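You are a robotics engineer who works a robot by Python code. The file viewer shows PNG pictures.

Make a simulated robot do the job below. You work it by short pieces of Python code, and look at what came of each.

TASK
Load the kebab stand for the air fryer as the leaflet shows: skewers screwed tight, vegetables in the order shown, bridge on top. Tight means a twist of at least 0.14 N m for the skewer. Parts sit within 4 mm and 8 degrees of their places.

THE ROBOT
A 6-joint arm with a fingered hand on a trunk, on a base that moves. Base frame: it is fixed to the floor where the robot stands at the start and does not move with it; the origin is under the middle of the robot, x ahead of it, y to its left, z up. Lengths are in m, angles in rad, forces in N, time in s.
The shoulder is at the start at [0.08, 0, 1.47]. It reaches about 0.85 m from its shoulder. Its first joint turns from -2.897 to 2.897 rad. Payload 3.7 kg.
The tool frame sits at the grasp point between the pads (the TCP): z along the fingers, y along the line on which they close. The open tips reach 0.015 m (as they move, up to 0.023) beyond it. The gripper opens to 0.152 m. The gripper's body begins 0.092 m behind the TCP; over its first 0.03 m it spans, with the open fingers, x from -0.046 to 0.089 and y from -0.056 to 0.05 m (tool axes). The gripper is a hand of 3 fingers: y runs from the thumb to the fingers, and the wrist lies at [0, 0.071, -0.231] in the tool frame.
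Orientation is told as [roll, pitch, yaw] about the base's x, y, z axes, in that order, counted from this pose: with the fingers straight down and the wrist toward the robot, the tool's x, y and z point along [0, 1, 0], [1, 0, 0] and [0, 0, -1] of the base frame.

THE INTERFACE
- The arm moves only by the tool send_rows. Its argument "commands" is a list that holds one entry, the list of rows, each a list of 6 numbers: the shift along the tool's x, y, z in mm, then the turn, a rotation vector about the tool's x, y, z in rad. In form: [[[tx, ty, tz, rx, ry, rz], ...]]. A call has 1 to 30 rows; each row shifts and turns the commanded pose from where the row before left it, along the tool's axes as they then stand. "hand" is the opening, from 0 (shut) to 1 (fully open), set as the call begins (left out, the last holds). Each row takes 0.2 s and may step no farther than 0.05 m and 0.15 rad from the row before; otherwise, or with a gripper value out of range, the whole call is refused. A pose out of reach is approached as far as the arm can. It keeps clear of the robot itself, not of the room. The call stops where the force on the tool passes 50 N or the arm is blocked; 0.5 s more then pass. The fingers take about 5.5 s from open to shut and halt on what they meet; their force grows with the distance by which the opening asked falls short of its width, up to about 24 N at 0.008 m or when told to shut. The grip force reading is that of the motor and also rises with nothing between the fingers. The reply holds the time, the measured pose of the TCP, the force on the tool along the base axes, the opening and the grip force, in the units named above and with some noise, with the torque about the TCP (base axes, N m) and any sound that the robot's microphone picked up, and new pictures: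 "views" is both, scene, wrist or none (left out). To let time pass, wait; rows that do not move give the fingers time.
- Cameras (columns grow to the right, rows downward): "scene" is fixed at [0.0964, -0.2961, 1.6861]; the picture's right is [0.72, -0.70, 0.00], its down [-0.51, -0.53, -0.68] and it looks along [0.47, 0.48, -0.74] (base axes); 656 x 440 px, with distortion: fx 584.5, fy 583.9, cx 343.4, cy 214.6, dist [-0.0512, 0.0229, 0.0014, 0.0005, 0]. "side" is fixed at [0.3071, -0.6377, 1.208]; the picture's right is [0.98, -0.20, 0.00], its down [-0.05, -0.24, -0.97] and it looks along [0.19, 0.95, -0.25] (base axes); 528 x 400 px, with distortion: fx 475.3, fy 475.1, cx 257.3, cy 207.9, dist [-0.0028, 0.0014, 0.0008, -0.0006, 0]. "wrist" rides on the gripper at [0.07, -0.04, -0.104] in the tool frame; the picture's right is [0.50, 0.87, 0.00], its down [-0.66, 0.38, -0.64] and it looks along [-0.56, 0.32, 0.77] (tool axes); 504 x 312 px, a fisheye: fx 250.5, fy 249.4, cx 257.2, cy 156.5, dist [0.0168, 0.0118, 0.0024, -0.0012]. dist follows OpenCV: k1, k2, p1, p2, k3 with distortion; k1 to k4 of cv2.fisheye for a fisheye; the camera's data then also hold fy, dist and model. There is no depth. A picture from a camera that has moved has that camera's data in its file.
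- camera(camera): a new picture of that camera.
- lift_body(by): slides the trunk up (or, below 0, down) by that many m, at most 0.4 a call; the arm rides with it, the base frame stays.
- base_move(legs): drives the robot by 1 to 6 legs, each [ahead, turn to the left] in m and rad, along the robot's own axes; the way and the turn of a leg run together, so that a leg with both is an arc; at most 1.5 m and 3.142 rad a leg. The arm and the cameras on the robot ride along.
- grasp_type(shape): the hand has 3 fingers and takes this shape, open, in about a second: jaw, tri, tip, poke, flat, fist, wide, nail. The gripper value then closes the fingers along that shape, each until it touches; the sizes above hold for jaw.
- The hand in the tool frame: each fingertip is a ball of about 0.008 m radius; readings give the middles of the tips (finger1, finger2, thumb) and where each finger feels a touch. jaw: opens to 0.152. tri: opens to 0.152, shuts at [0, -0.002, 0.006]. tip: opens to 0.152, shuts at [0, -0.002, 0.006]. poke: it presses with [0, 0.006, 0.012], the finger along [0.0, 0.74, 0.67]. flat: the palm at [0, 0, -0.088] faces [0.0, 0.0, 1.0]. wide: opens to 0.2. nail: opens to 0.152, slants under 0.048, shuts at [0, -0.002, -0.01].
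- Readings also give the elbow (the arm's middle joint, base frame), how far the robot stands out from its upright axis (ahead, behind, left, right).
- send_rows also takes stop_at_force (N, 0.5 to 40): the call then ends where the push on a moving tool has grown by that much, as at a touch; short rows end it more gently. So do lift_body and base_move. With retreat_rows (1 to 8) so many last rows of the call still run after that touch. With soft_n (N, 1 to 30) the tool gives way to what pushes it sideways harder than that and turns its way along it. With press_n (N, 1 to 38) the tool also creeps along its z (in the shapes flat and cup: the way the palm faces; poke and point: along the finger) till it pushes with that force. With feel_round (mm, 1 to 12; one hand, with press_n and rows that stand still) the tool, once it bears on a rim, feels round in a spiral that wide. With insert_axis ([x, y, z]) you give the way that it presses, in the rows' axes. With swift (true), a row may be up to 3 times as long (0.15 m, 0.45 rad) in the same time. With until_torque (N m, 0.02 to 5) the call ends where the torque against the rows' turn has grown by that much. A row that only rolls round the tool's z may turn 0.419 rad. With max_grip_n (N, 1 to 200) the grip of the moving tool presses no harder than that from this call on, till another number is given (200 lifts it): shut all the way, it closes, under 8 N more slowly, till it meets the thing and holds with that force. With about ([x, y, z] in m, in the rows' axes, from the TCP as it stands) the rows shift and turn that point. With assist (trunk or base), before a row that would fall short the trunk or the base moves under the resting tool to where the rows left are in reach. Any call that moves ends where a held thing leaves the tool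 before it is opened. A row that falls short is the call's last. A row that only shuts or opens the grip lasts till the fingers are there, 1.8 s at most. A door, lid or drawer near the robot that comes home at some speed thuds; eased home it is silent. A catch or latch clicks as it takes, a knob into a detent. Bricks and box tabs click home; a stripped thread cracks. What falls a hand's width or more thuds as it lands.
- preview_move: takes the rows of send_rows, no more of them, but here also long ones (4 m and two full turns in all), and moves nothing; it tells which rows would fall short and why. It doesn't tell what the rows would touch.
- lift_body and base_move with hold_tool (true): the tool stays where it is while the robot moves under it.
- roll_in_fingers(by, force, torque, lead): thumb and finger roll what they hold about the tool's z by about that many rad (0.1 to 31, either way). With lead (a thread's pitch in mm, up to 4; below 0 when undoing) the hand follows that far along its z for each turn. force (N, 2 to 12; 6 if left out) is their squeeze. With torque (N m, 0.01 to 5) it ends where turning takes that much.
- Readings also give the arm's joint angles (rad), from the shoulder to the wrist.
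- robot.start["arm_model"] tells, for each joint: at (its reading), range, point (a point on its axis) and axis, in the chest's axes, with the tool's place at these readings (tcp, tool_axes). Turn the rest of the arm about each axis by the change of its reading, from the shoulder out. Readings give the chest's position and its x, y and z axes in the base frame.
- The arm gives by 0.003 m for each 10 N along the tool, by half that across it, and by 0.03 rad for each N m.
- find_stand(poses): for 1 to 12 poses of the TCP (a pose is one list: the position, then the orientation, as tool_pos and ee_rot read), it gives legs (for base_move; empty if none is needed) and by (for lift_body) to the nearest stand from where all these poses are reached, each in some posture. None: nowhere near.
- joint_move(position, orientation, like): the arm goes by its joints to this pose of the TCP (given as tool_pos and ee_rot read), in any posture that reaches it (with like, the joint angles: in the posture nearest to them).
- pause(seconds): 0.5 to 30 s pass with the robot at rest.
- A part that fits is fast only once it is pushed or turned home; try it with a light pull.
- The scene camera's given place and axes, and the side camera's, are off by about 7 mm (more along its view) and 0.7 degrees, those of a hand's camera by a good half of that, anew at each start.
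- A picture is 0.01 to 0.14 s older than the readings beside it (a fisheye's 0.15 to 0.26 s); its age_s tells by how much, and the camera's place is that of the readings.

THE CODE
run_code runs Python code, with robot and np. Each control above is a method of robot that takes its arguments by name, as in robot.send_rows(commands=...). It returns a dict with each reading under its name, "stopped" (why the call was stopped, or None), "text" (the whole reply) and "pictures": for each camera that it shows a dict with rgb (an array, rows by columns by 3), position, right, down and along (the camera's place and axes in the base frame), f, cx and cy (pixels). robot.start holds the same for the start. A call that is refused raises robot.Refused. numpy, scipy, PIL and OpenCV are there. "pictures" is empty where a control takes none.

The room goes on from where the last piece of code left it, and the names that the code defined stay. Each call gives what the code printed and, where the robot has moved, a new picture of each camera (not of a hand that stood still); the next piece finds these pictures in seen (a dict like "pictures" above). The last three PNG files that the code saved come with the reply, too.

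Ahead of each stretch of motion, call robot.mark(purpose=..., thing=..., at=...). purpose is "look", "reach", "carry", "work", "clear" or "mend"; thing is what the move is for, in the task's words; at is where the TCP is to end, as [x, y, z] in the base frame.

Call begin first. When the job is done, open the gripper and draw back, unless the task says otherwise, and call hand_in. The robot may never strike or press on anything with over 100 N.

Request:
begin()

```text
The code runs in /workdir/runs/start0.
clock: 0.0
tool_pos: [0.0505, 0.4823, 1.0549]
ee_rot: [0.0, 0.0, 0.001]
wrist_force: [1.0, 0.9, -0.6]
ft_torque: [-0.01, 0.02, 0.03]
grip_width: 0.152
grasp_force: 0.0
shape: jaw
fingertips: [[0.0724, 0.0423, 0.0058], [-0.0729, 0.0422, 0.0064], [-0.0003, -0.0844, 0.0054]]
joint angles: [-1.487, 0.63, 0.0, 1.346, 0.754, -1.93, 1.78]
elbow: [0.1004, 0.2288, 1.2154]
trunk travel left (down, up): [-0.83, 0.01]
robot x, y, heading: [0.0022, -0.0021, -0.0]
stands out: [0.268, 0.268, 0.578, 0.304]
chest position: [0.0004, 0.0006, 1.4693]
chest axes: [[1.0, 0.0, 0.0], [0.0, 1.0, -0.0002], [0.0, 0.0002, 1.0]]
at 0 s; pictures: scene, wrist, side
```

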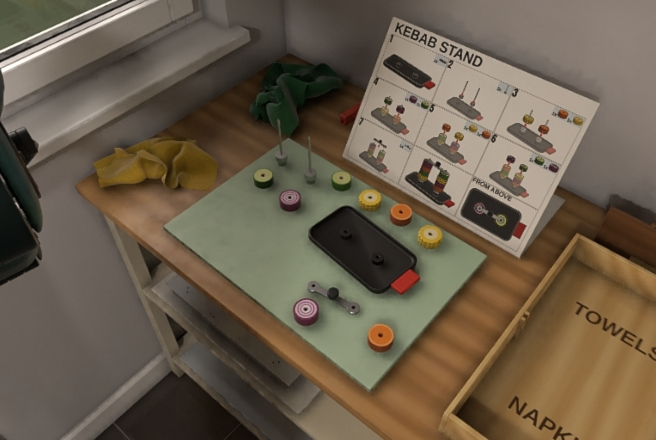

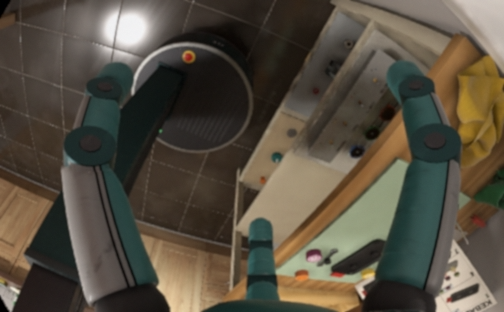

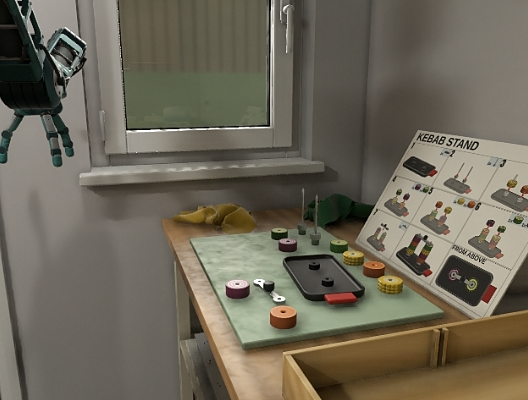

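```python
import numpy as np, cv2
from PIL import Image
print(robot.start.keys())
for k,v in robot.start.items():
    if k!='pictures': print(k, v)
for k,p in robot.start['pictures'].items():
    print(k,{a:b for a,b in p.items() if a!='rgb'})
def crop(img,box,s,name):
    x0,y0,x1,y1=box
    im=cv2.resize(img[y0:y1,x0:x1],None,fx=s,fy=s,interpolation=cv2.INTER_CUBIC)
    Image.fromarray(im).save(name)
P=robot.start['pictures']
crop(P['scene']['rgb'],(335,5,610,265),4,'a.png')
crop(P['side']['rgb'],(350,120,528,325),5,'b.png')
crop(P['scene']['rgb'],(230,100,470,370),4,'c.png')
```

```text
dict_keys(['stopped', 'text', 'clock', 'tool_pos', 'ee_rot', 'wrist_force', 'ft_torque', 'grip_width', 'grasp_force', 'shape', 'fingertips', 'joint angles', 'elbow', 'trunk travel left (down, up)', 'robot x, y, heading', 'stands out', 'chest position', 'chest axes', 'pictures', 'arm_model'])
stopped None
text clock: 0.0
tool_pos: [0.0505, 0.4823, 1.0549]
ee_rot: [0.0, 0.0, 0.001]
wrist_force: [1.0, 0.9, -0.6]
ft_torque: [-0.01, 0.02, 0.03]
grip_width: 0.152
grasp_force: 0.0
shape: jaw
fingertips: [[0.0724, 0.0423, 0.0058], [-0.0729, 0.0422, 0.0064], [-0.0003, -0.0844, 0.0054]]
joint angles: [-1.487, 0.63, 0.0, 1.346, 0.754, -1.93, 1.78]
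elbow: [0.1004, 0.2288, 1.2154]
trunk travel left (down, up): [-0.83, 0.01]
robot x, y, heading: [0.0022, -0.0021, -0.0]
stands out: [0.268, 0.268, 0.578, 0.304]
chest position: [0.0004, 0.0006, 1.4693]
chest axes: [[1.0, 0.0, 0.0], [0.0, 1.0, -0.0002], [0.0, 0.0002, 1.0]]
clock 0.0
tool_pos [0.0505, 0.4823, 1.0549]
ee_rot [0.0, 0.0, 0.001]
wrist_force [1.0, 0.9, -0.6]
ft_torque [-0.01, 0.02, 0.03]
grip_width 0.152
grasp_force 0.0
shape jaw
fingertips [[0.0724, 0.0423, 0.0058], [-0.0729, 0.0422, 0.0064], [-0.0003, -0.0844, 0.0054]]
joint angles [-1.487, 0.63, 0.0, 1.346, 0.754, -1.93, 1.78]
elbow [0.1004, 0.2288, 1.2154]
trunk travel left (down, up) [-0.83, 0.01]
robot x, y, heading [0.0022, -0.0021, -0.0]
stands out [0.268, 0.268, 0.578, 0.304]
chest position [0.0004, 0.0006, 1.4693]
chest axes [[1.0, 0.0, 0.0], [0.0, 1.0, -0.0002], [0.0, 0.0002, 1.0]]
arm_model {'at': [-1.48737, 0.63024, 0.0, 1.34635, 0.75328, -1.93016, 1.78058], 'range': [[-2.86234, 2.86234], [-1.15192, 2.16421], [0.0, 0.0], [0.03491, 2.56563], [-2.86234, 2.86234], [-2.00713, 0.95993], [-3.00197, 3.00197]], 'point': [[0.08, -0.0003, 0.0983], [0.08, -0.0002, 0.0001], [0.0851, 0.0599, -0.0827], [0.0992, 0.2285, -0.255], [0.1067, 0.3189, -0.2541], [0.1203, 0.4819, -0.1838], [0.0754, 0.4819, -0.2375]], 'axis': [[0.0, 0.0002, -1.0], [0.9965, -0.0833, 0.0], [0.0, 0.0, 0.0], [0.9965, -0.0833, 0.0], [0.0766, 0.9155, 0.3949], [0.7494, 0.2084, -0.6285], [-0.6426, 0.0001, -0.7662]], 'slides': [False, False, False, False, False, False, False], 'tcp': [0.0497, 0.4819, -0.4144], 'tool_axes': [[-0.0001, 1.0, 0.0003], [1.0, 0.0001, 0.0002], [0.0002, 0.0003, -1.0]]}
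scene {'position': array([ 0.0964, -0.2961,  1.6861]), 'right': array([ 0.7166, -0.6974,  0.    ]), 'down': array([-0.5141, -0.5282, -0.6758]), 'along': array([ 0.4713,  0.4843, -0.7371]), 'f': 584.5, 'cx': 343.4, 'cy': 214.6, 'fy': 583.9, 'dist': array([-0.0512,  0.0229,  0.0014,  0.0005,  0.    ]), 'model': 'radial', 'age_s': 0.111}
wrist {'position': array([0.0085, 0.5524, 1.158 ]), 'right': array([0.8661, 0.4999, 0.0014]), 'down': array([ 0.3821, -0.6639,  0.6428]), 'along': array([ 0.3223, -0.5562, -0.766 ]), 'f': 250.5, 'cx': 257.2, 'cy': 156.5, 'fy': 249.4, 'dist': array([ 0.0168,  0.0118,  0.0024, -0.0012]), 'model': 'fisheye', 'age_s': 0.153}
side {'position': array([ 0.3071, -0.6377,  1.208 ]), 'right': array([ 0.98  , -0.1991,  0.    ]), 'down': array([-0.0489, -0.2405, -0.9694]), 'along': array([ 0.193 ,  0.95  , -0.2455]), 'f': 475.3, 'cx': 257.3, 'cy': 207.9, 'fy': 475.1, 'dist': array([-0.0028,  0.0014,  0.0008, -0.0006,  0.    ]), 'model': 'radial', 'age_s': 0.096}
at 0 s; pictures: a.png, b.png, c.png
```

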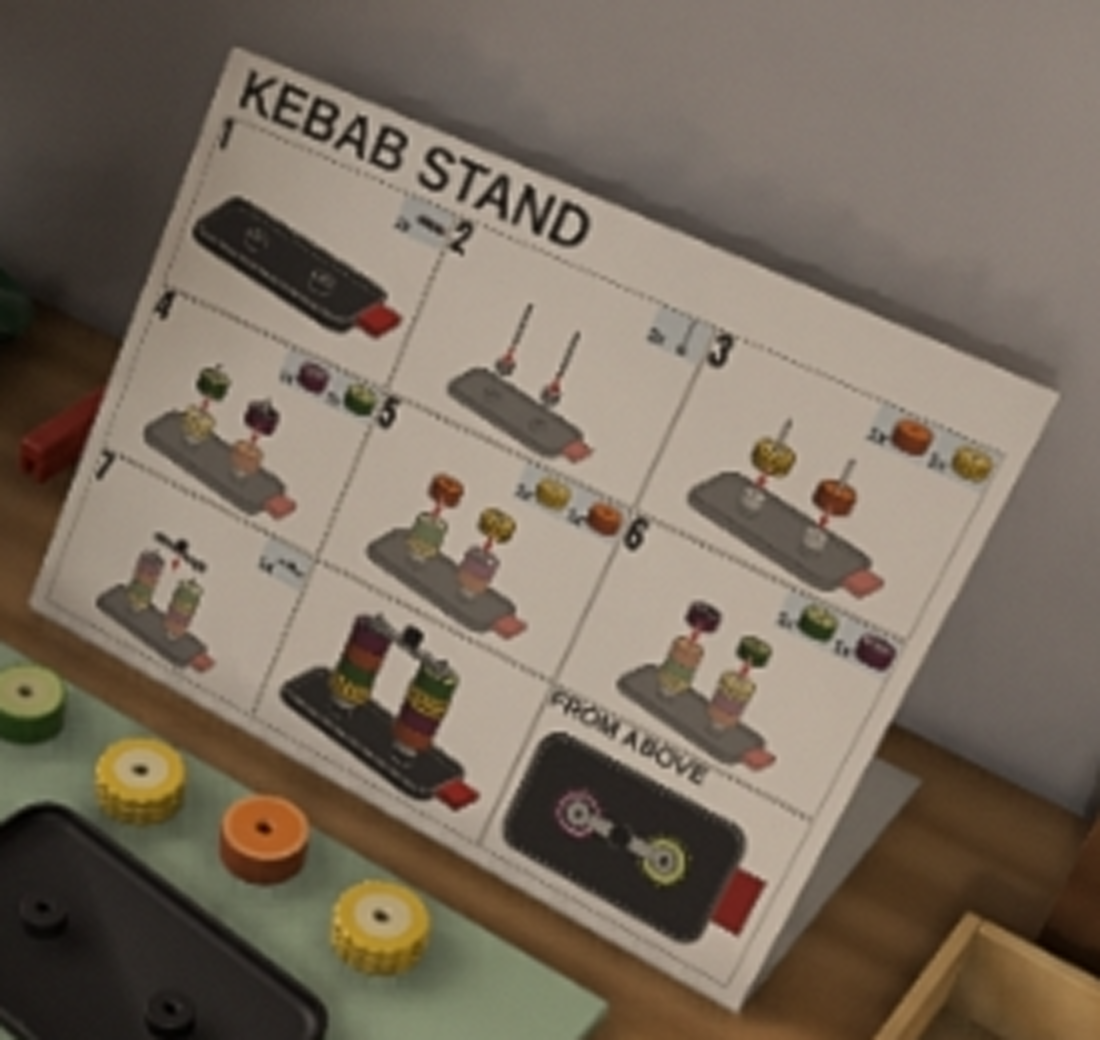

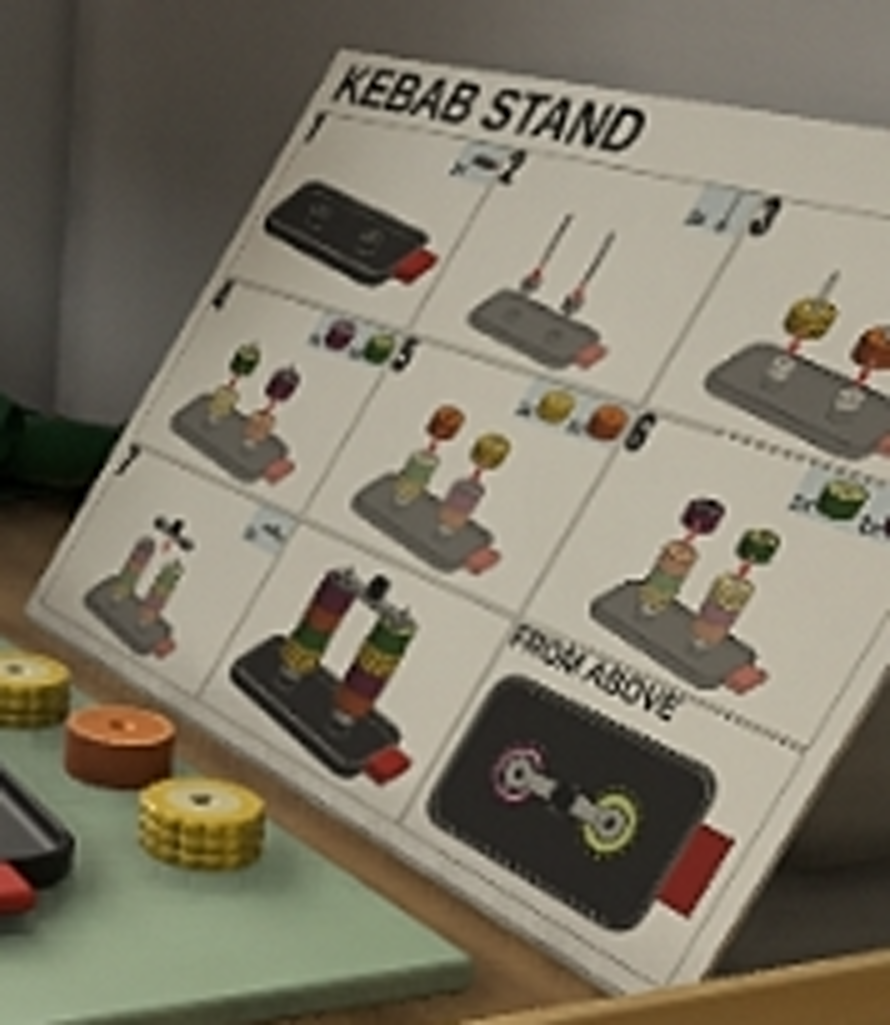

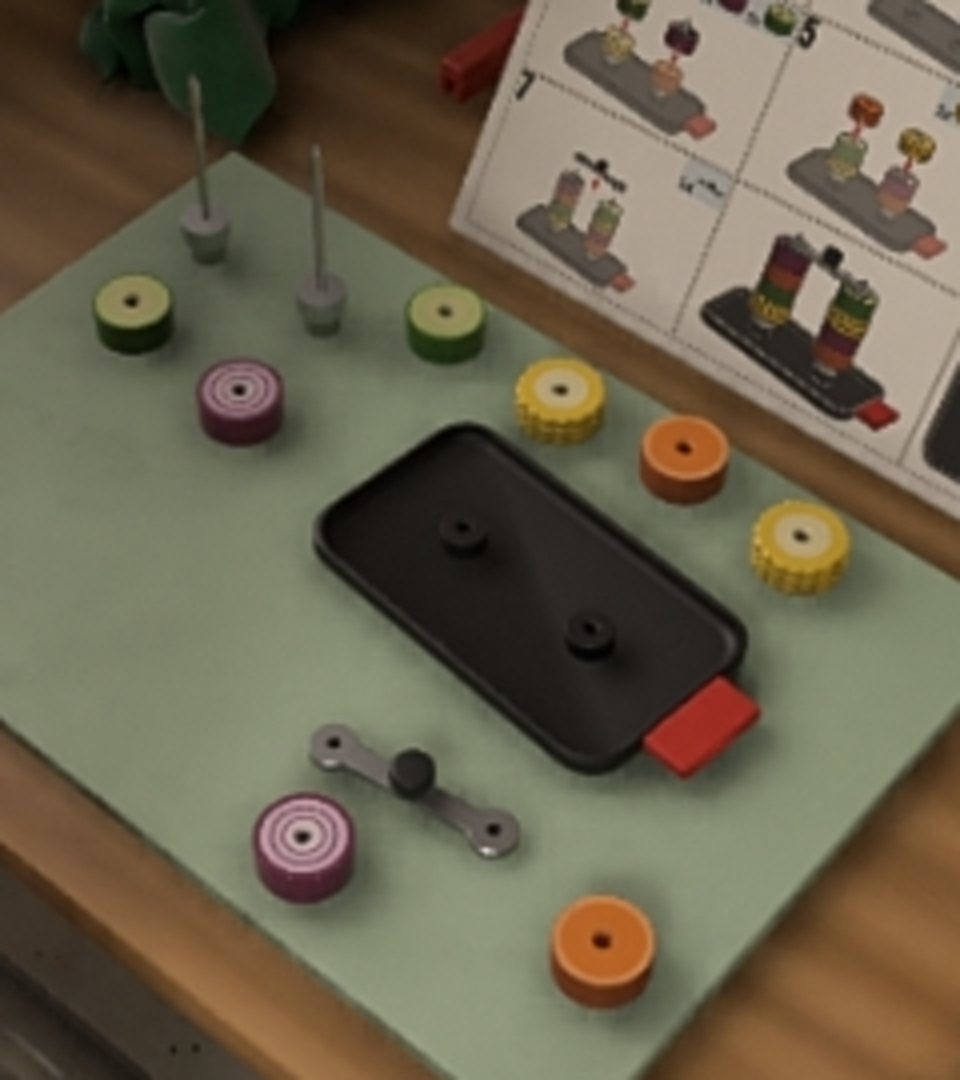

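```python
def avg(cam,n=8):
    ims=[]
    for i in range(n):
        r=robot.camera(camera=cam); p=r['pictures'][cam]; ims.append(p['rgb'].astype(float))
    q=dict(p); q['rgb']=np.clip(np.mean(ims,0)+.5,0,255).astype(np.uint8); q['read']=r
    return q
S0=avg('scene',12); D0=avg('side',12)
print(S0['read']['text'])
def crop(img,box,s,name,gam=1.0,grid=0):
    x0,y0,x1,y1=box
    im=cv2.resize(img[y0:y1,x0:x1],None,fx=s,fy=s,interpolation=cv2.INTER_CUBIC)
    if gam!=1: im=(255*(im/255.)**gam).astype(np.uint8)
    im=np.ascontiguousarray(im)
    if grid:
        for x in range((x0//grid+1)*grid,x1,grid):
            X=int((x-x0+.5)*s); cv2.line(im,(X,0),(X,8),(255,255,0),1); cv2.putText(im,str(x),(X-12,22),0,0.4,(255,255,0),1)
        for y in range((y0//grid+1)*grid,y1,grid):
            Y=int((y-y0+.5)*s); cv2.line(im,(0,Y),(8,Y),(255,255,0),1); cv2.putText(im,str(y),(10,Y+4),0,0.4,(255,255,0),1)
    Image.fromarray(im).save(name); return im
crop(S0['rgb'],(245,110,365,220),9,'a.png',0.8,10)
crop(D0['rgb'],(260,180,360,280),10,'b.png',0.8,10)
crop(D0['rgb'],(215,235,415,340),6,'c.png',0.7,10)
```

```text
taken
at 0 s; pictures: a.png, b.png, c.png
```

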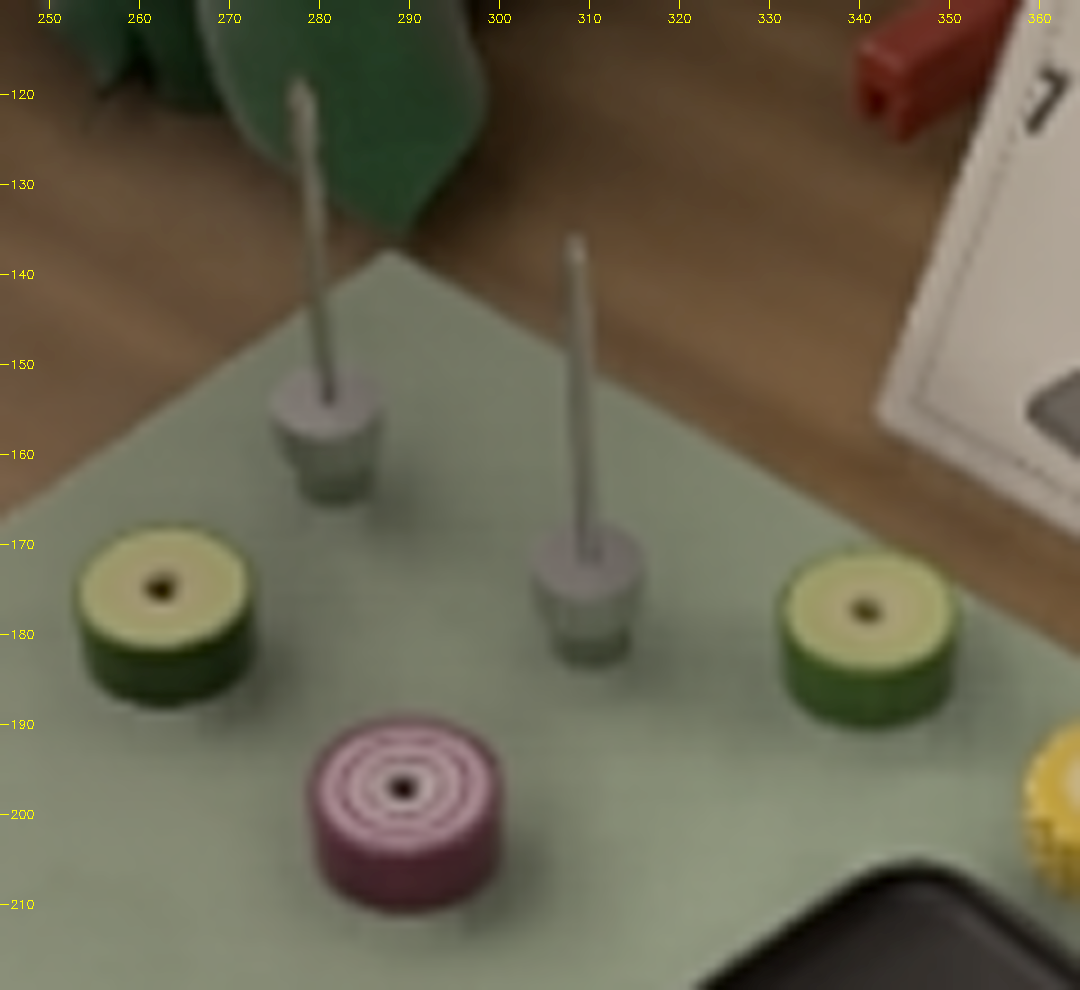

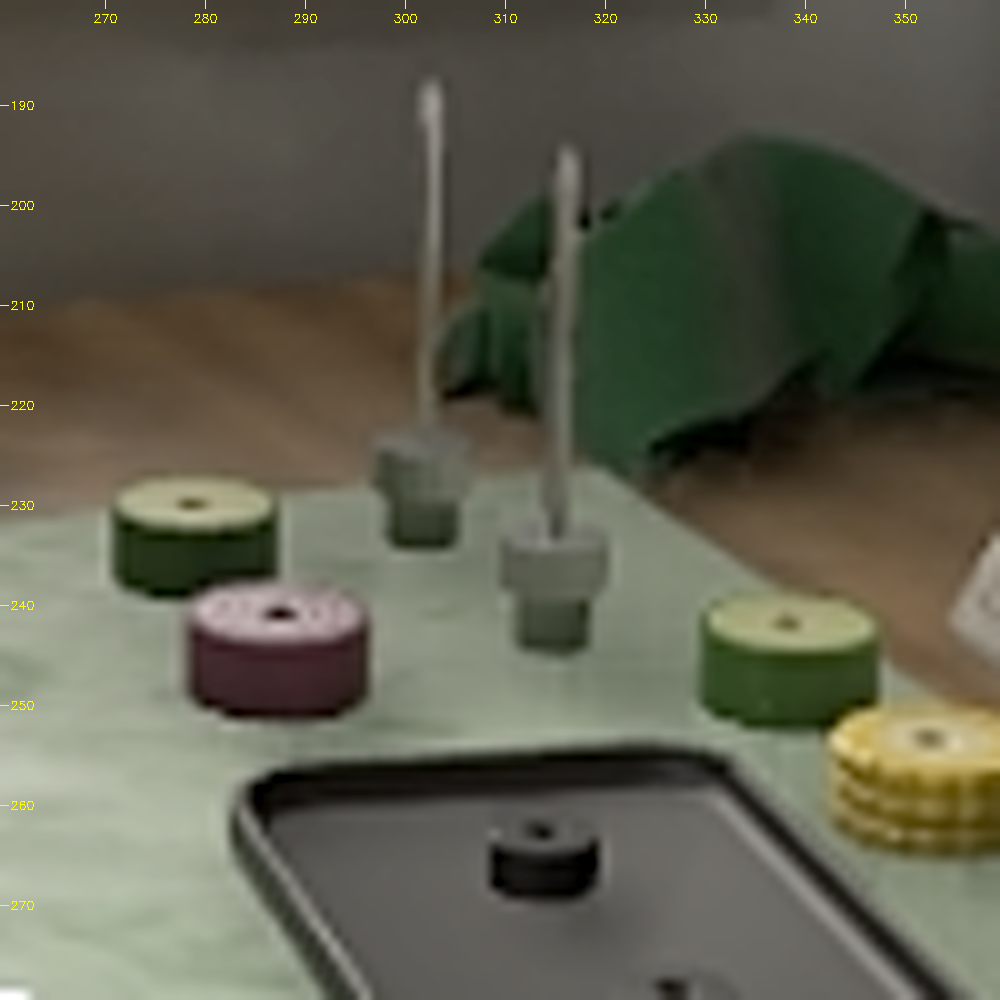

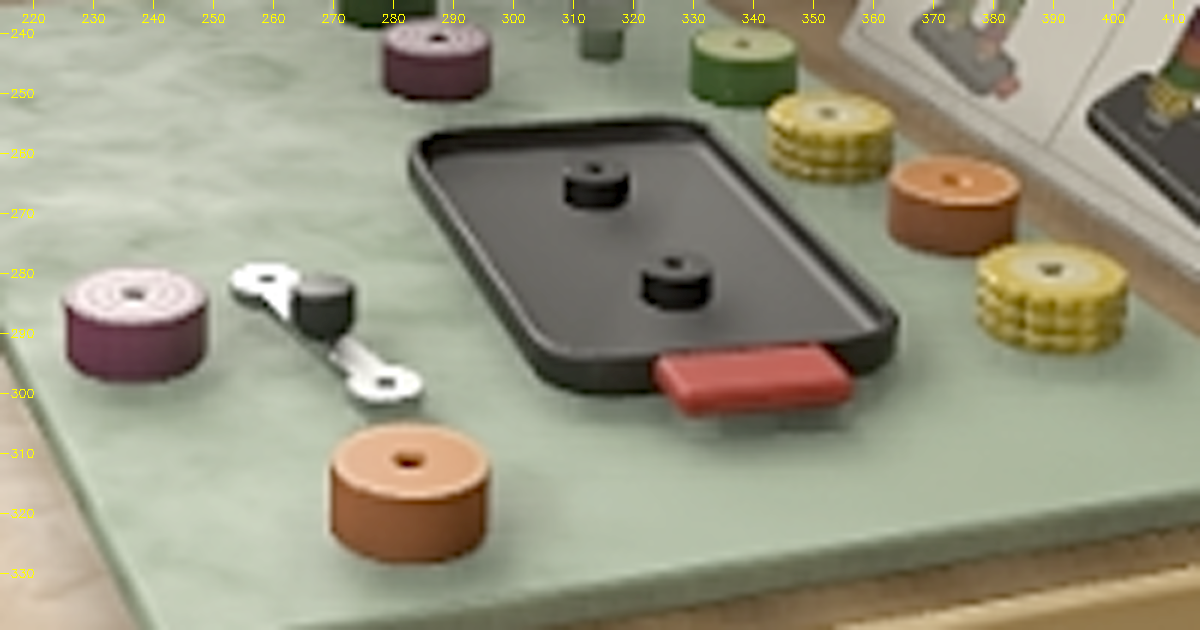

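```python
from scipy.spatial.transform import Rotation as Rot
from scipy.optimize import least_squares
np.set_printoptions(precision=4,suppress=True,linewidth=160)
def Kof(c): return np.array([[c['f'],0,c['cx']],[0,c['fy'],c['cy']],[0,0,1.]])
def Rof(c):
    R=np.array([c['right'],c['down'],c['along']],float); u,s,vt=np.linalg.svd(R); return u@vt
def proj(c,X):
    X=np.atleast_2d(np.array(X,float)); Y=(X-c['position'])@Rof(c).T
    if c['model']=='fisheye':
        r=np.hypot(Y[:,0],Y[:,1]); th=np.arctan2(r,Y[:,2]); k=c['dist']
        td=th*(1+k[0]*th**2+k[1]*th**4+k[2]*th**6+k[3]*th**8)
        return np.c_[c['cx']+c['f']*td*Y[:,0]/r, c['cy']+c['fy']*td*Y[:,1]/r]
    return cv2.projectPoints(Y,np.zeros(3),np.zeros(3),Kof(c),np.array(c['dist'],float))[0][:,0]
def ray(c,uv):
    uv=np.array(uv,float).reshape(1,1,2)
    if c['model']=='fisheye': n=cv2.fisheye.undistortPoints(uv,Kof(c),np.array(c['dist'],float))[0,0]
    else: n=cv2.undistortPoints(uv,Kof(c),np.array(c['dist'],float))[0,0]
    d=Rof(c).T@np.array([n[0],n[1],1]); return d/np.linalg.norm(d)
def onz(c,uv,z):
    d=ray(c,uv); return c['position']+d*(z-c['position'][2])/d[2]
def tri(*obs):
    A=np.zeros((3,3)); b=np.zeros(3)
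    for c,uv in obs:
        d=ray(c,uv); M=np.eye(3)-np.outer(d,d); A+=M; b+=M@c['position']
    X=np.linalg.solve(A,b)
    return X,[np.round(proj(c,X)[0]-uv,2) for c,uv in obs]
def dark(img,uv,r=3):
    g=img.astype(float).sum(2); u,v=uv
    for it in range(3):
        x,y=int(round(u)),int(round(v)); w=g[y-r:y+r+1,x-r:x+r+1]
        yy,xx=np.mgrid[y-r:y+r+1,x-r:x+r+1]
        m=((xx-u)**2+(yy-v)**2)<=r*r+.5
        t=(np.median(w[m])*0.7+w[m].min()*0.3); ww=np.clip(t-w,0,None)*m
        u,v=(ww*xx).sum()/ww.sum(),(ww*yy).sum()/ww.sum()
    return np.array([u,v])
F={'zuc1':((262.5,175),(278.7,230)),'oni1':((289.3,197),(287.4,240.7)),'zuc2':((340.7,177.3),(338.2,241.7)),
'corn1':((369.7,197),(352.3,253.3)),'car1':((400.4,211.5),(373.5,264.5)),'corn2':((429.8,233.6),(389.7,279.3)),
'oni2':((305.2,308.7),(236.8,283.3)),'car2':((380,334.8),(282.6,311.2)),'bossA':((345.3,231.3),(313.5,262.7)),'bossB':((377,256.7),(326.6,278.3)),
'brA':((312.8,285.3),(258.8,281)),'brB':((352.8,307),(278.7,298.3))}
F2={}
for k,(a,b) in F.items():
    a2=dark(S0['rgb'],a,3 if 'boss' not in k else 2); b2=dark(D0['rgb'],b,2)
    F2[k]=(a2,b2); print(k,a2,b2,*tri((S0,a2),(D0,b2)))
G={'tip1':((278,118.5),(302.6,187.7)),'tip2':((308.5,135.7),(316.3,194.2)),'col1':((281,154.3),(301.9,223.5)),'col2':((309.8,171.7),(315,233.2)),
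 'matNE':((287.8,137.3),(318.5,226))}
for k,(a,b) in G.items(): print(k,*tri((S0,a),(D0,b)))
crop(S0['rgb'],(425,55,520,130),11,'a.png',0.8,10)
crop(S0['rgb'],(285,195,430,335),8,'b.png',0.6,10)
crop(S0['rgb'],(345,120,470,215),9,'c.png',0.8,10)
```

```text
zuc1 [262.3815 175.0117] [278.7163 230.0287] [0.5756 0.4291 0.8741] [array([ 0.4, -0.4]), array([-0.42,  0.21])]
oni1 [289.2965 197.1396] [287.6001 241.    ] [0.5747 0.3445 0.8734] [array([ 0.55, -0.56]), array([-0.6 ,  0.31])]
zuc2 [340.7946 177.5522] [338.3185 241.9355] [0.6834 0.3133 0.8743] [array([ 0.42, -0.39]), array([-0.46,  0.24])]
corn1 [369.6711 197.0999] [352.4612 253.3514] [0.6844 0.2343 0.8752] [array([ 0.31, -0.28]), array([-0.35,  0.18])]
car1 [400.4206 211.6093] [372.7669 264.5676] [0.6987 0.1673 0.8747] [array([ 0.26, -0.24]), array([-0.31,  0.16])]
corn2 [429.7129 233.6303] [389.904  279.5623] [0.6973 0.0934 0.8739] [array([ 0.43, -0.37]), array([-0.52,  0.27])]
oni2 [305.0946 308.7888] [236.9657 283.7149] [0.4257 0.1316 0.873 ] [array([ 0.51, -0.6 ]), array([-0.66,  0.32])]
car2 [379.9298 334.9767] [282.7122 311.9595] [0.4782 0.0119 0.8723] [array([ 0.41, -0.47]), array([-0.57,  0.29])]
bossA [345.1727 231.3885] [313.643  262.8218] [0.5915 0.2069 0.8715] [array([ 0.39, -0.39]), array([-0.46,  0.24])]
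bossB [376.818  256.5685] [326.6904 278.3696] [0.5897 0.125  0.8723] [array([ 0.32, -0.32]), array([-0.4,  0.2])]
brA [313.0476 285.3416] [259.054 281.   ] [0.4723 0.1642 0.8607] [array([ 0.44, -0.49]), array([-0.55,  0.27])]
brB [352.8954 306.9128] [278.9205 298.2412] [0.4904 0.0849 0.8607] [array([ 0.43, -0.48]), array([-0.57,  0.29])]
tip1 [0.6387 0.4444 0.9732] [array([ 0.03, -0.03]), array([-0.03,  0.01])]
tip2 [0.6459 0.3627 0.9744] [array([ 0.16, -0.15]), array([-0.16,  0.09])]
col1 [0.6374 0.443  0.8828] [array([ 0.51, -0.5 ]), array([-0.53,  0.28])]
col2 [0.6452 0.3632 0.8818] [array([ 0.41, -0.4 ]), array([-0.44,  0.23])]
matNE [0.7007 0.4993 0.8569] [array([ 0.22, -0.21]), array([-0.23,  0.12])]
at 0 s; pictures: a.png, b.png, c.png
```

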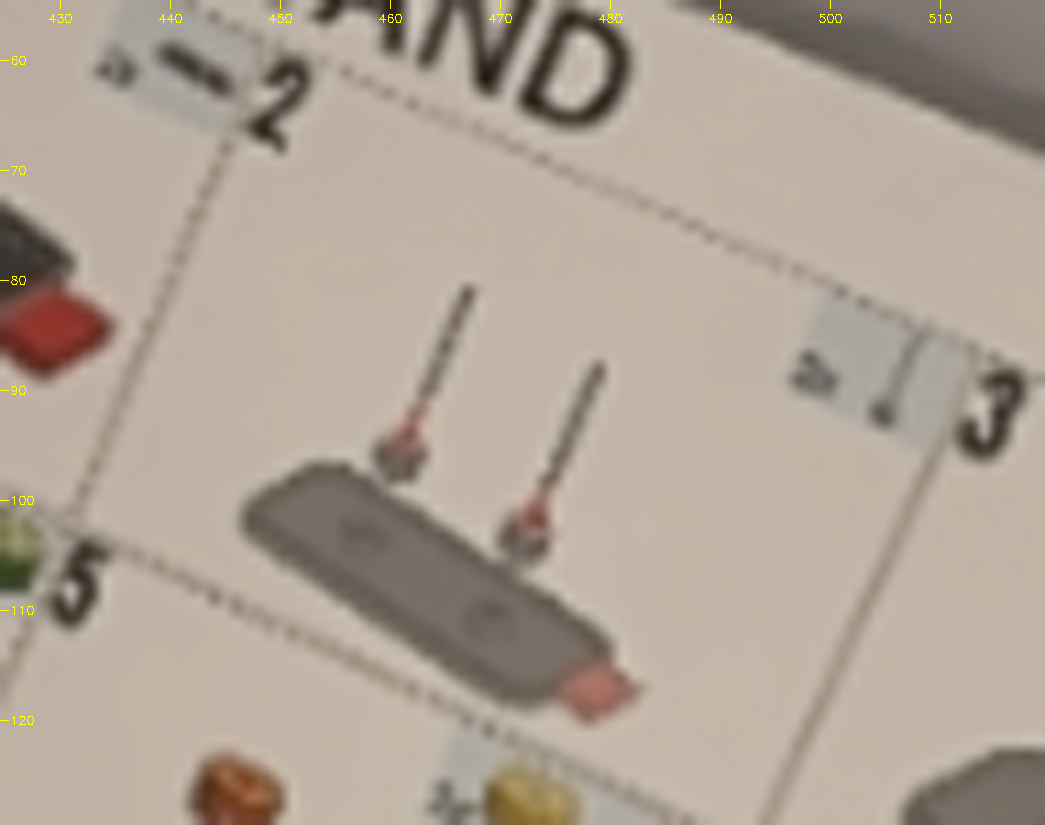

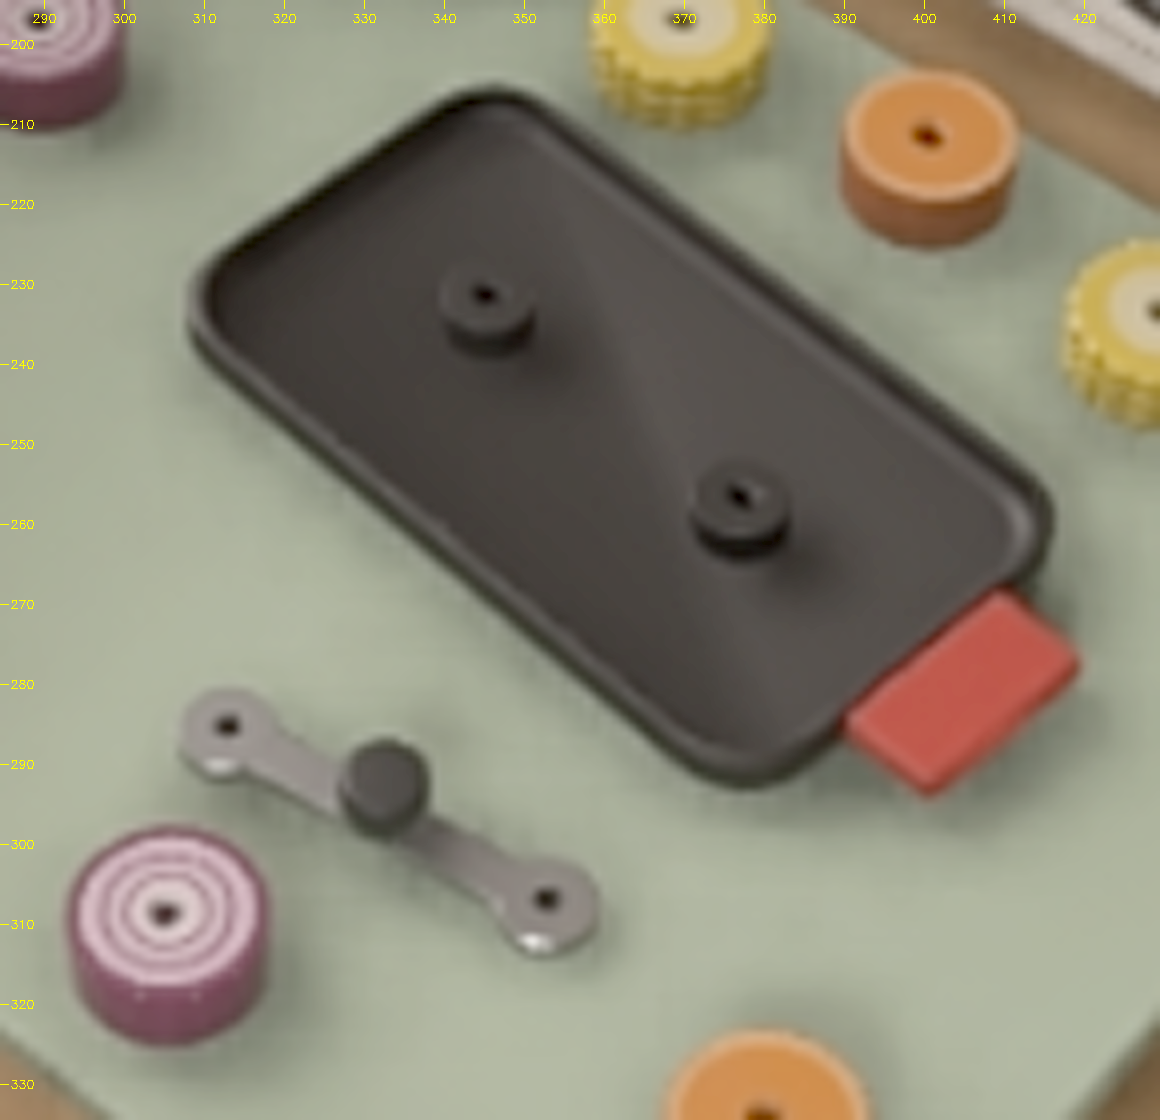

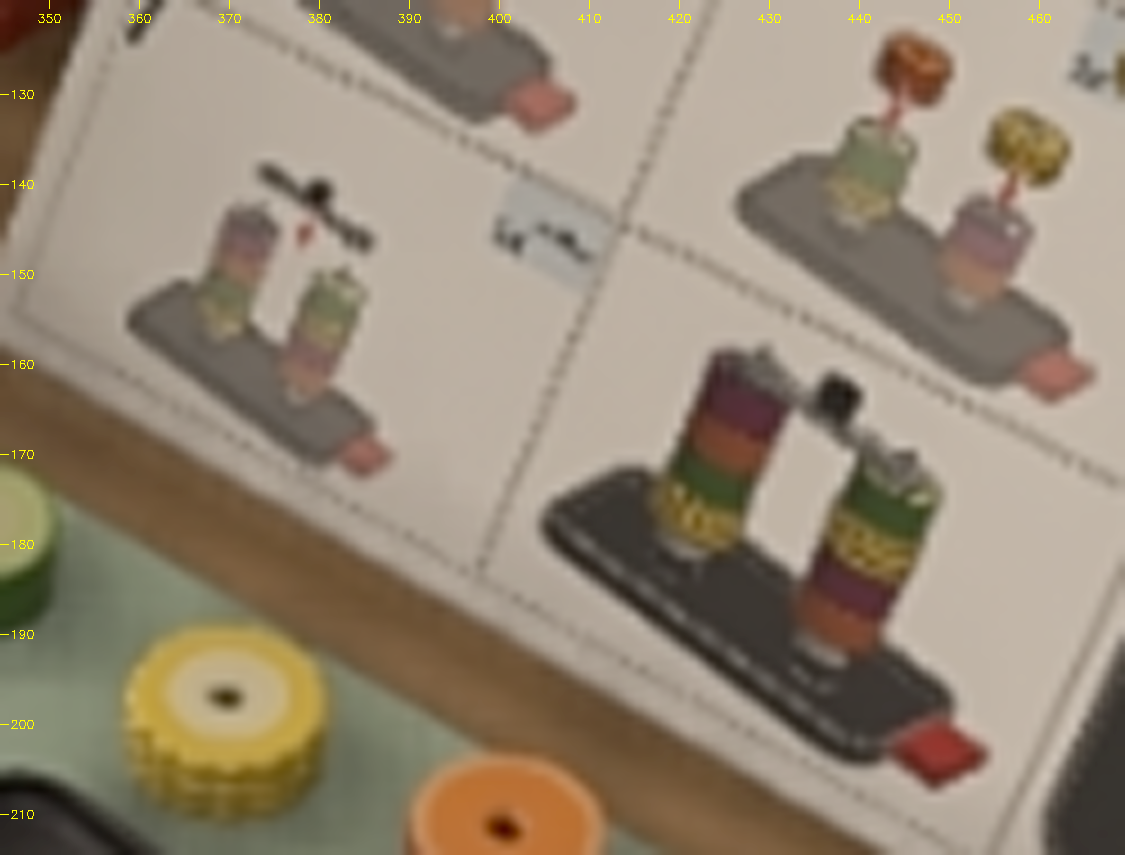

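```python
AM=robot.start['arm_model']
R0=np.array([[0,1,0],[1,0,0],[0,0,-1.]]).T  # columns = tool axes
def Rrpy(e): return Rot.from_euler('xyz',e).as_matrix()@R0
def rpy(R): return Rot.from_matrix(R@R0.T).as_euler('xyz')
def fk(q,chest=np.array([0.0004,0.0006,1.4693])):
    R=np.eye(3); t=np.zeros(3); pts=[]
    for i in range(7):
        p=np.array(AM['point'][i]); a=np.array(AM['axis'][i]); pts.append(R@p+t+chest)
        if np.linalg.norm(a)<.5: continue
        Ri=Rot.from_rotvec(a/np.linalg.norm(a)*(q[i]-AM['at'][i])).as_matrix()
        t=t+R@(p-Ri@p); R=R@Ri
    return R@np.array(AM['tcp'])+t+chest, R@np.array(AM['tool_axes']).T, np.array(pts)
idx=[0,1,3,4,5,6]; rng=np.array(AM['range'])[idx]
def ik(p,R,q0,chest=np.array([0.0004,0.0006,1.4693])):
    def f(x):
        q=np.zeros(7); q[idx]=x; P_,R_,_=fk(q,chest)
        return np.r_[P_-p,0.3*Rot.from_matrix(R_@R.T).as_rotvec()]
    s=least_squares(f,np.clip(np.array(q0)[idx],rng[:,0]+1e-4,rng[:,1]-1e-4),bounds=(rng[:,0],rng[:,1])); q=np.zeros(7); q[idx]=s.x
    return q,np.linalg.norm(s.fun)
p0=np.array(robot.start['tool_pos'])
for yaw in [0,0.5,1.0,1.57,2.1,2.6,3.1]:
    q=np.array(AM['at']); worst=0
    for s in np.linspace(0,1,15):
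        q,e=ik(p0+(np.array([0.645,0.363,1.03])-p0)*s,Rrpy([0,0,yaw*s]),q); worst=max(worst,e)
    print('yaw',yaw,'way',round(worst,4))
    for P_ in [[0.638,0.444,0.885],[0.59,0.125,0.885],[0.697,0.093,0.875],[0.426,0.13,0.875],[0.478,0.012,0.875],[0.59,0.165,1.0]]:
        q2,e=ik(np.array(P_),Rrpy([0,0,yaw]),q); print('   ',P_,q2.round(2),round(e,4),fk(q2)[2][3].round(2))
L={'TL':((393.5,16.5),(417.5,130)),'BL':((342.5,156),(355,241.5)),'BR':((519.5,257),(483,322))}
for k,(a,b) in L.items(): print(k,*tri((S0,a),(D0,b)))
print('sill',*tri((S0,(247,30)),(D0,(323,163))))
print('table corner',*tri((S0,(77,185)),(D0,(163,219))))
```

```text
yaw 0 way 0.1203
    [0.638, 0.444, 0.885] [-0.62  1.    0.    0.24  0.38 -1.46  0.53] 0.1925 [0.33 0.18 1.31]
    [0.59, 0.125, 0.885] [-0.21  0.92  0.    0.24  0.14 -1.7   0.19] 0.0667 [0.37 0.06 1.29]
    [0.697, 0.093, 0.875] [-0.14  0.96  0.    0.24  0.09 -1.61  0.12] 0.1404 [0.38 0.04 1.3 ]
    [0.426, 0.13, 0.875] [-0.3   0.87  0.    0.03  0.19 -1.64  0.24] 0.0291 [0.35 0.08 1.28]
    [0.478, 0.012, 0.875] [-0.03  0.9   0.    0.03  0.02 -1.65  0.02] 0.0088 [0.37 0.01 1.28]
    [0.59, 0.165, 1.0] [-0.28  1.09  0.    0.24  0.19 -1.93  0.29] 0.0325 [0.39 0.09 1.34]
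yaw 0.5 way 0.1277
    [0.638, 0.444, 0.885] [-0.66  1.01  0.    0.24  0.1  -1.55  0.14] 0.201 [0.32 0.19 1.32]
    [0.59, 0.125, 0.885] [-0.27  0.92  0.    0.24 -0.15 -1.7  -0.21] 0.0664 [0.36 0.08 1.29]
    [0.697, 0.093, 0.875] [-0.18  0.95  0.    0.24 -0.2  -1.59 -0.28] 0.1384 [0.37 0.05 1.3 ]
    [0.426, 0.13, 0.875] [-0.38  0.87  0.    0.03 -0.08 -1.66 -0.09] 0.0271 [0.34 0.11 1.28]
    [0.478, 0.012, 0.875] [-0.1   0.89  0.    0.03 -0.25 -1.61 -0.32] 0.013 [0.37 0.03 1.28]
    [0.59, 0.165, 1.0] [-0.33  1.09  0.    0.24 -0.12 -1.94 -0.17] 0.0339 [0.38 0.1  1.34]
yaw 1.0 way 0.1235
    [0.638, 0.444, 0.885] [-0.7   1.01  0.    0.24 -0.19 -1.54 -0.26] 0.1994 [0.32 0.2  1.32]
    [0.59, 0.125, 0.885] [-0.32  0.9   0.    0.24 -0.41 -1.6  -0.59] 0.0564 [0.36 0.09 1.29]
    [0.697, 0.093, 0.875] [-0.22  0.94  0.    0.24 -0.47 -1.47 -0.65] 0.1266 [0.37 0.07 1.3 ]
    [0.426, 0.13, 0.875] [-0.46  0.86  0.    0.03 -0.34 -1.59 -0.42] 0.0342 [0.33 0.13 1.27]
    [0.478, 0.012, 0.875] [-0.16  0.48  0.    0.92 -0.52 -1.87 -0.88] 0.0 [0.27 0.03 1.18]
    [0.59, 0.165, 1.0] [-0.39  1.08  0.    0.24 -0.4  -1.84 -0.61] 0.0243 [0.37 0.12 1.34]
yaw 1.57 way 0.1059
    [0.638, 0.444, 0.885] [-0.73  0.99  0.    0.24 -0.49 -1.39 -0.69] 0.1858 [0.31 0.2  1.31]
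    [0.59, 0.125, 0.885] [-0.36  0.88  0.    0.24 -0.65 -1.38 -0.99] 0.0352 [0.35 0.1  1.28]
    [0.697, 0.093, 0.875] [-0.25  0.92  0.    0.24 -0.69 -1.23 -1.05] 0.1046 [0.36 0.07 1.29]
    [0.426, 0.13, 0.875] [-0.53  0.84  0.    0.03 -0.6  -1.42 -0.78] 0.0522 [0.32 0.14 1.27]
    [0.478, 0.012, 0.875] [-0.21  0.85  0.    0.03 -0.74 -1.27 -0.99] 0.049 [0.35 0.06 1.27]
    [0.59, 0.165, 1.0] [-0.43  1.07  0.    0.24 -0.62 -1.62 -1.07] 0.0022 [0.37 0.13 1.33]
yaw 2.1 way 0.0812
    [0.638, 0.444, 0.885] [-0.75  0.97  0.    0.24 -0.7  -1.16 -1.06] 0.1651 [0.3  0.21 1.31]
    [0.59, 0.125, 0.885] [-0.37  0.86  0.    0.24 -0.79 -1.09 -1.35] 0.0106 [0.34 0.1  1.27]
    [0.697, 0.093, 0.875] [-0.25  0.9   0.    0.24 -0.82 -0.94 -1.41] 0.0808 [0.36 0.07 1.28]
    [0.426, 0.13, 0.875] [-0.57  0.81  0.    0.03 -0.8  -1.19 -1.09] 0.0755 [0.31 0.15 1.26]
    [0.478, 0.012, 0.875] [-0.22  0.81  0.    0.03 -0.89 -0.98 -1.32] 0.0741 [0.35 0.06 1.26]
    [0.59, 0.165, 1.0] [-0.45  1.14  0.    0.03 -0.75 -1.26 -1.38] 0.0222 [0.37 0.14 1.36]
yaw 2.6 way 0.0558
    [0.638, 0.444, 0.885] [-0.75  0.95  0.    0.24 -0.82 -0.89 -1.4 ] 0.1432 [0.3 0.2 1.3]
    [0.59, 0.125, 0.885] [-0.34  0.65  0.    0.66 -0.67 -0.94 -1.95] 0.0 [0.3  0.08 1.22]
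    [0.697, 0.093, 0.875] [-0.22  0.88  0.    0.24 -0.8  -0.63 -1.83] 0.0611 [0.36 0.06 1.28]
    [0.426, 0.13, 0.875] [-0.56  0.78  0.    0.03 -0.93 -0.89 -1.4 ] 0.0992 [0.3  0.14 1.25]
    [0.478, 0.012, 0.875] [-0.17  0.79  0.    0.03 -0.92 -0.62 -1.73] 0.0954 [0.34 0.05 1.25]
    [0.59, 0.165, 1.0] [-0.43  1.12  0.    0.03 -0.73 -0.96 -1.8 ] 0.0473 [0.37 0.13 1.35]
yaw 3.1 way 0.0458
    [0.638, 0.444, 0.885] [-0.73  0.94  0.    0.24 -0.8  -0.6  -1.82] 0.1243 [0.3  0.2  1.29]
    [0.59, 0.125, 0.885] [-0.28  0.54  0.    0.86 -0.3  -0.75 -2.66] 0.0 [0.28 0.06 1.19]
    [0.697, 0.093, 0.875] [-0.17  0.87  0.    0.24 -0.37 -0.37 -2.64] 0.0501 [0.36 0.05 1.28]
    [0.426, 0.13, 0.875] [-0.48  0.75  0.    0.03 -0.87 -0.51 -1.91] 0.1185 [0.31 0.12 1.24]
    [0.478, 0.012, 0.875] [-0.05  0.78  0.    0.03 -0.24 -0.28 -2.84] 0.1062 [0.35 0.01 1.25]
    [0.59, 0.165, 1.0] [-0.37  1.12  0.    0.03 -0.45 -0.67 -2.44] 0.0652 [0.38 0.12 1.35]
TL [0.8997 0.3895 1.1121] [array([-0.15,  0.12]), array([ 0.14, -0.09])]
BL [0.7503 0.3769 0.8502] [array([ 0.57, -0.52]), array([-0.62,  0.33])]
BR [ 0.7855 -0.0476  0.854 ] [array([ 0.18, -0.14]), array([-0.25,  0.12])]
sill [0.7917 0.7387 0.9838] [array([ 0.17, -0.16]), array([-0.16,  0.09])]
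table corner [0.3011 0.7084 0.8402] [array([ 0.93, -0.98]), array([-0.89,  0.38])]
at 0 s; pictures: none, as the robot has not moved
```

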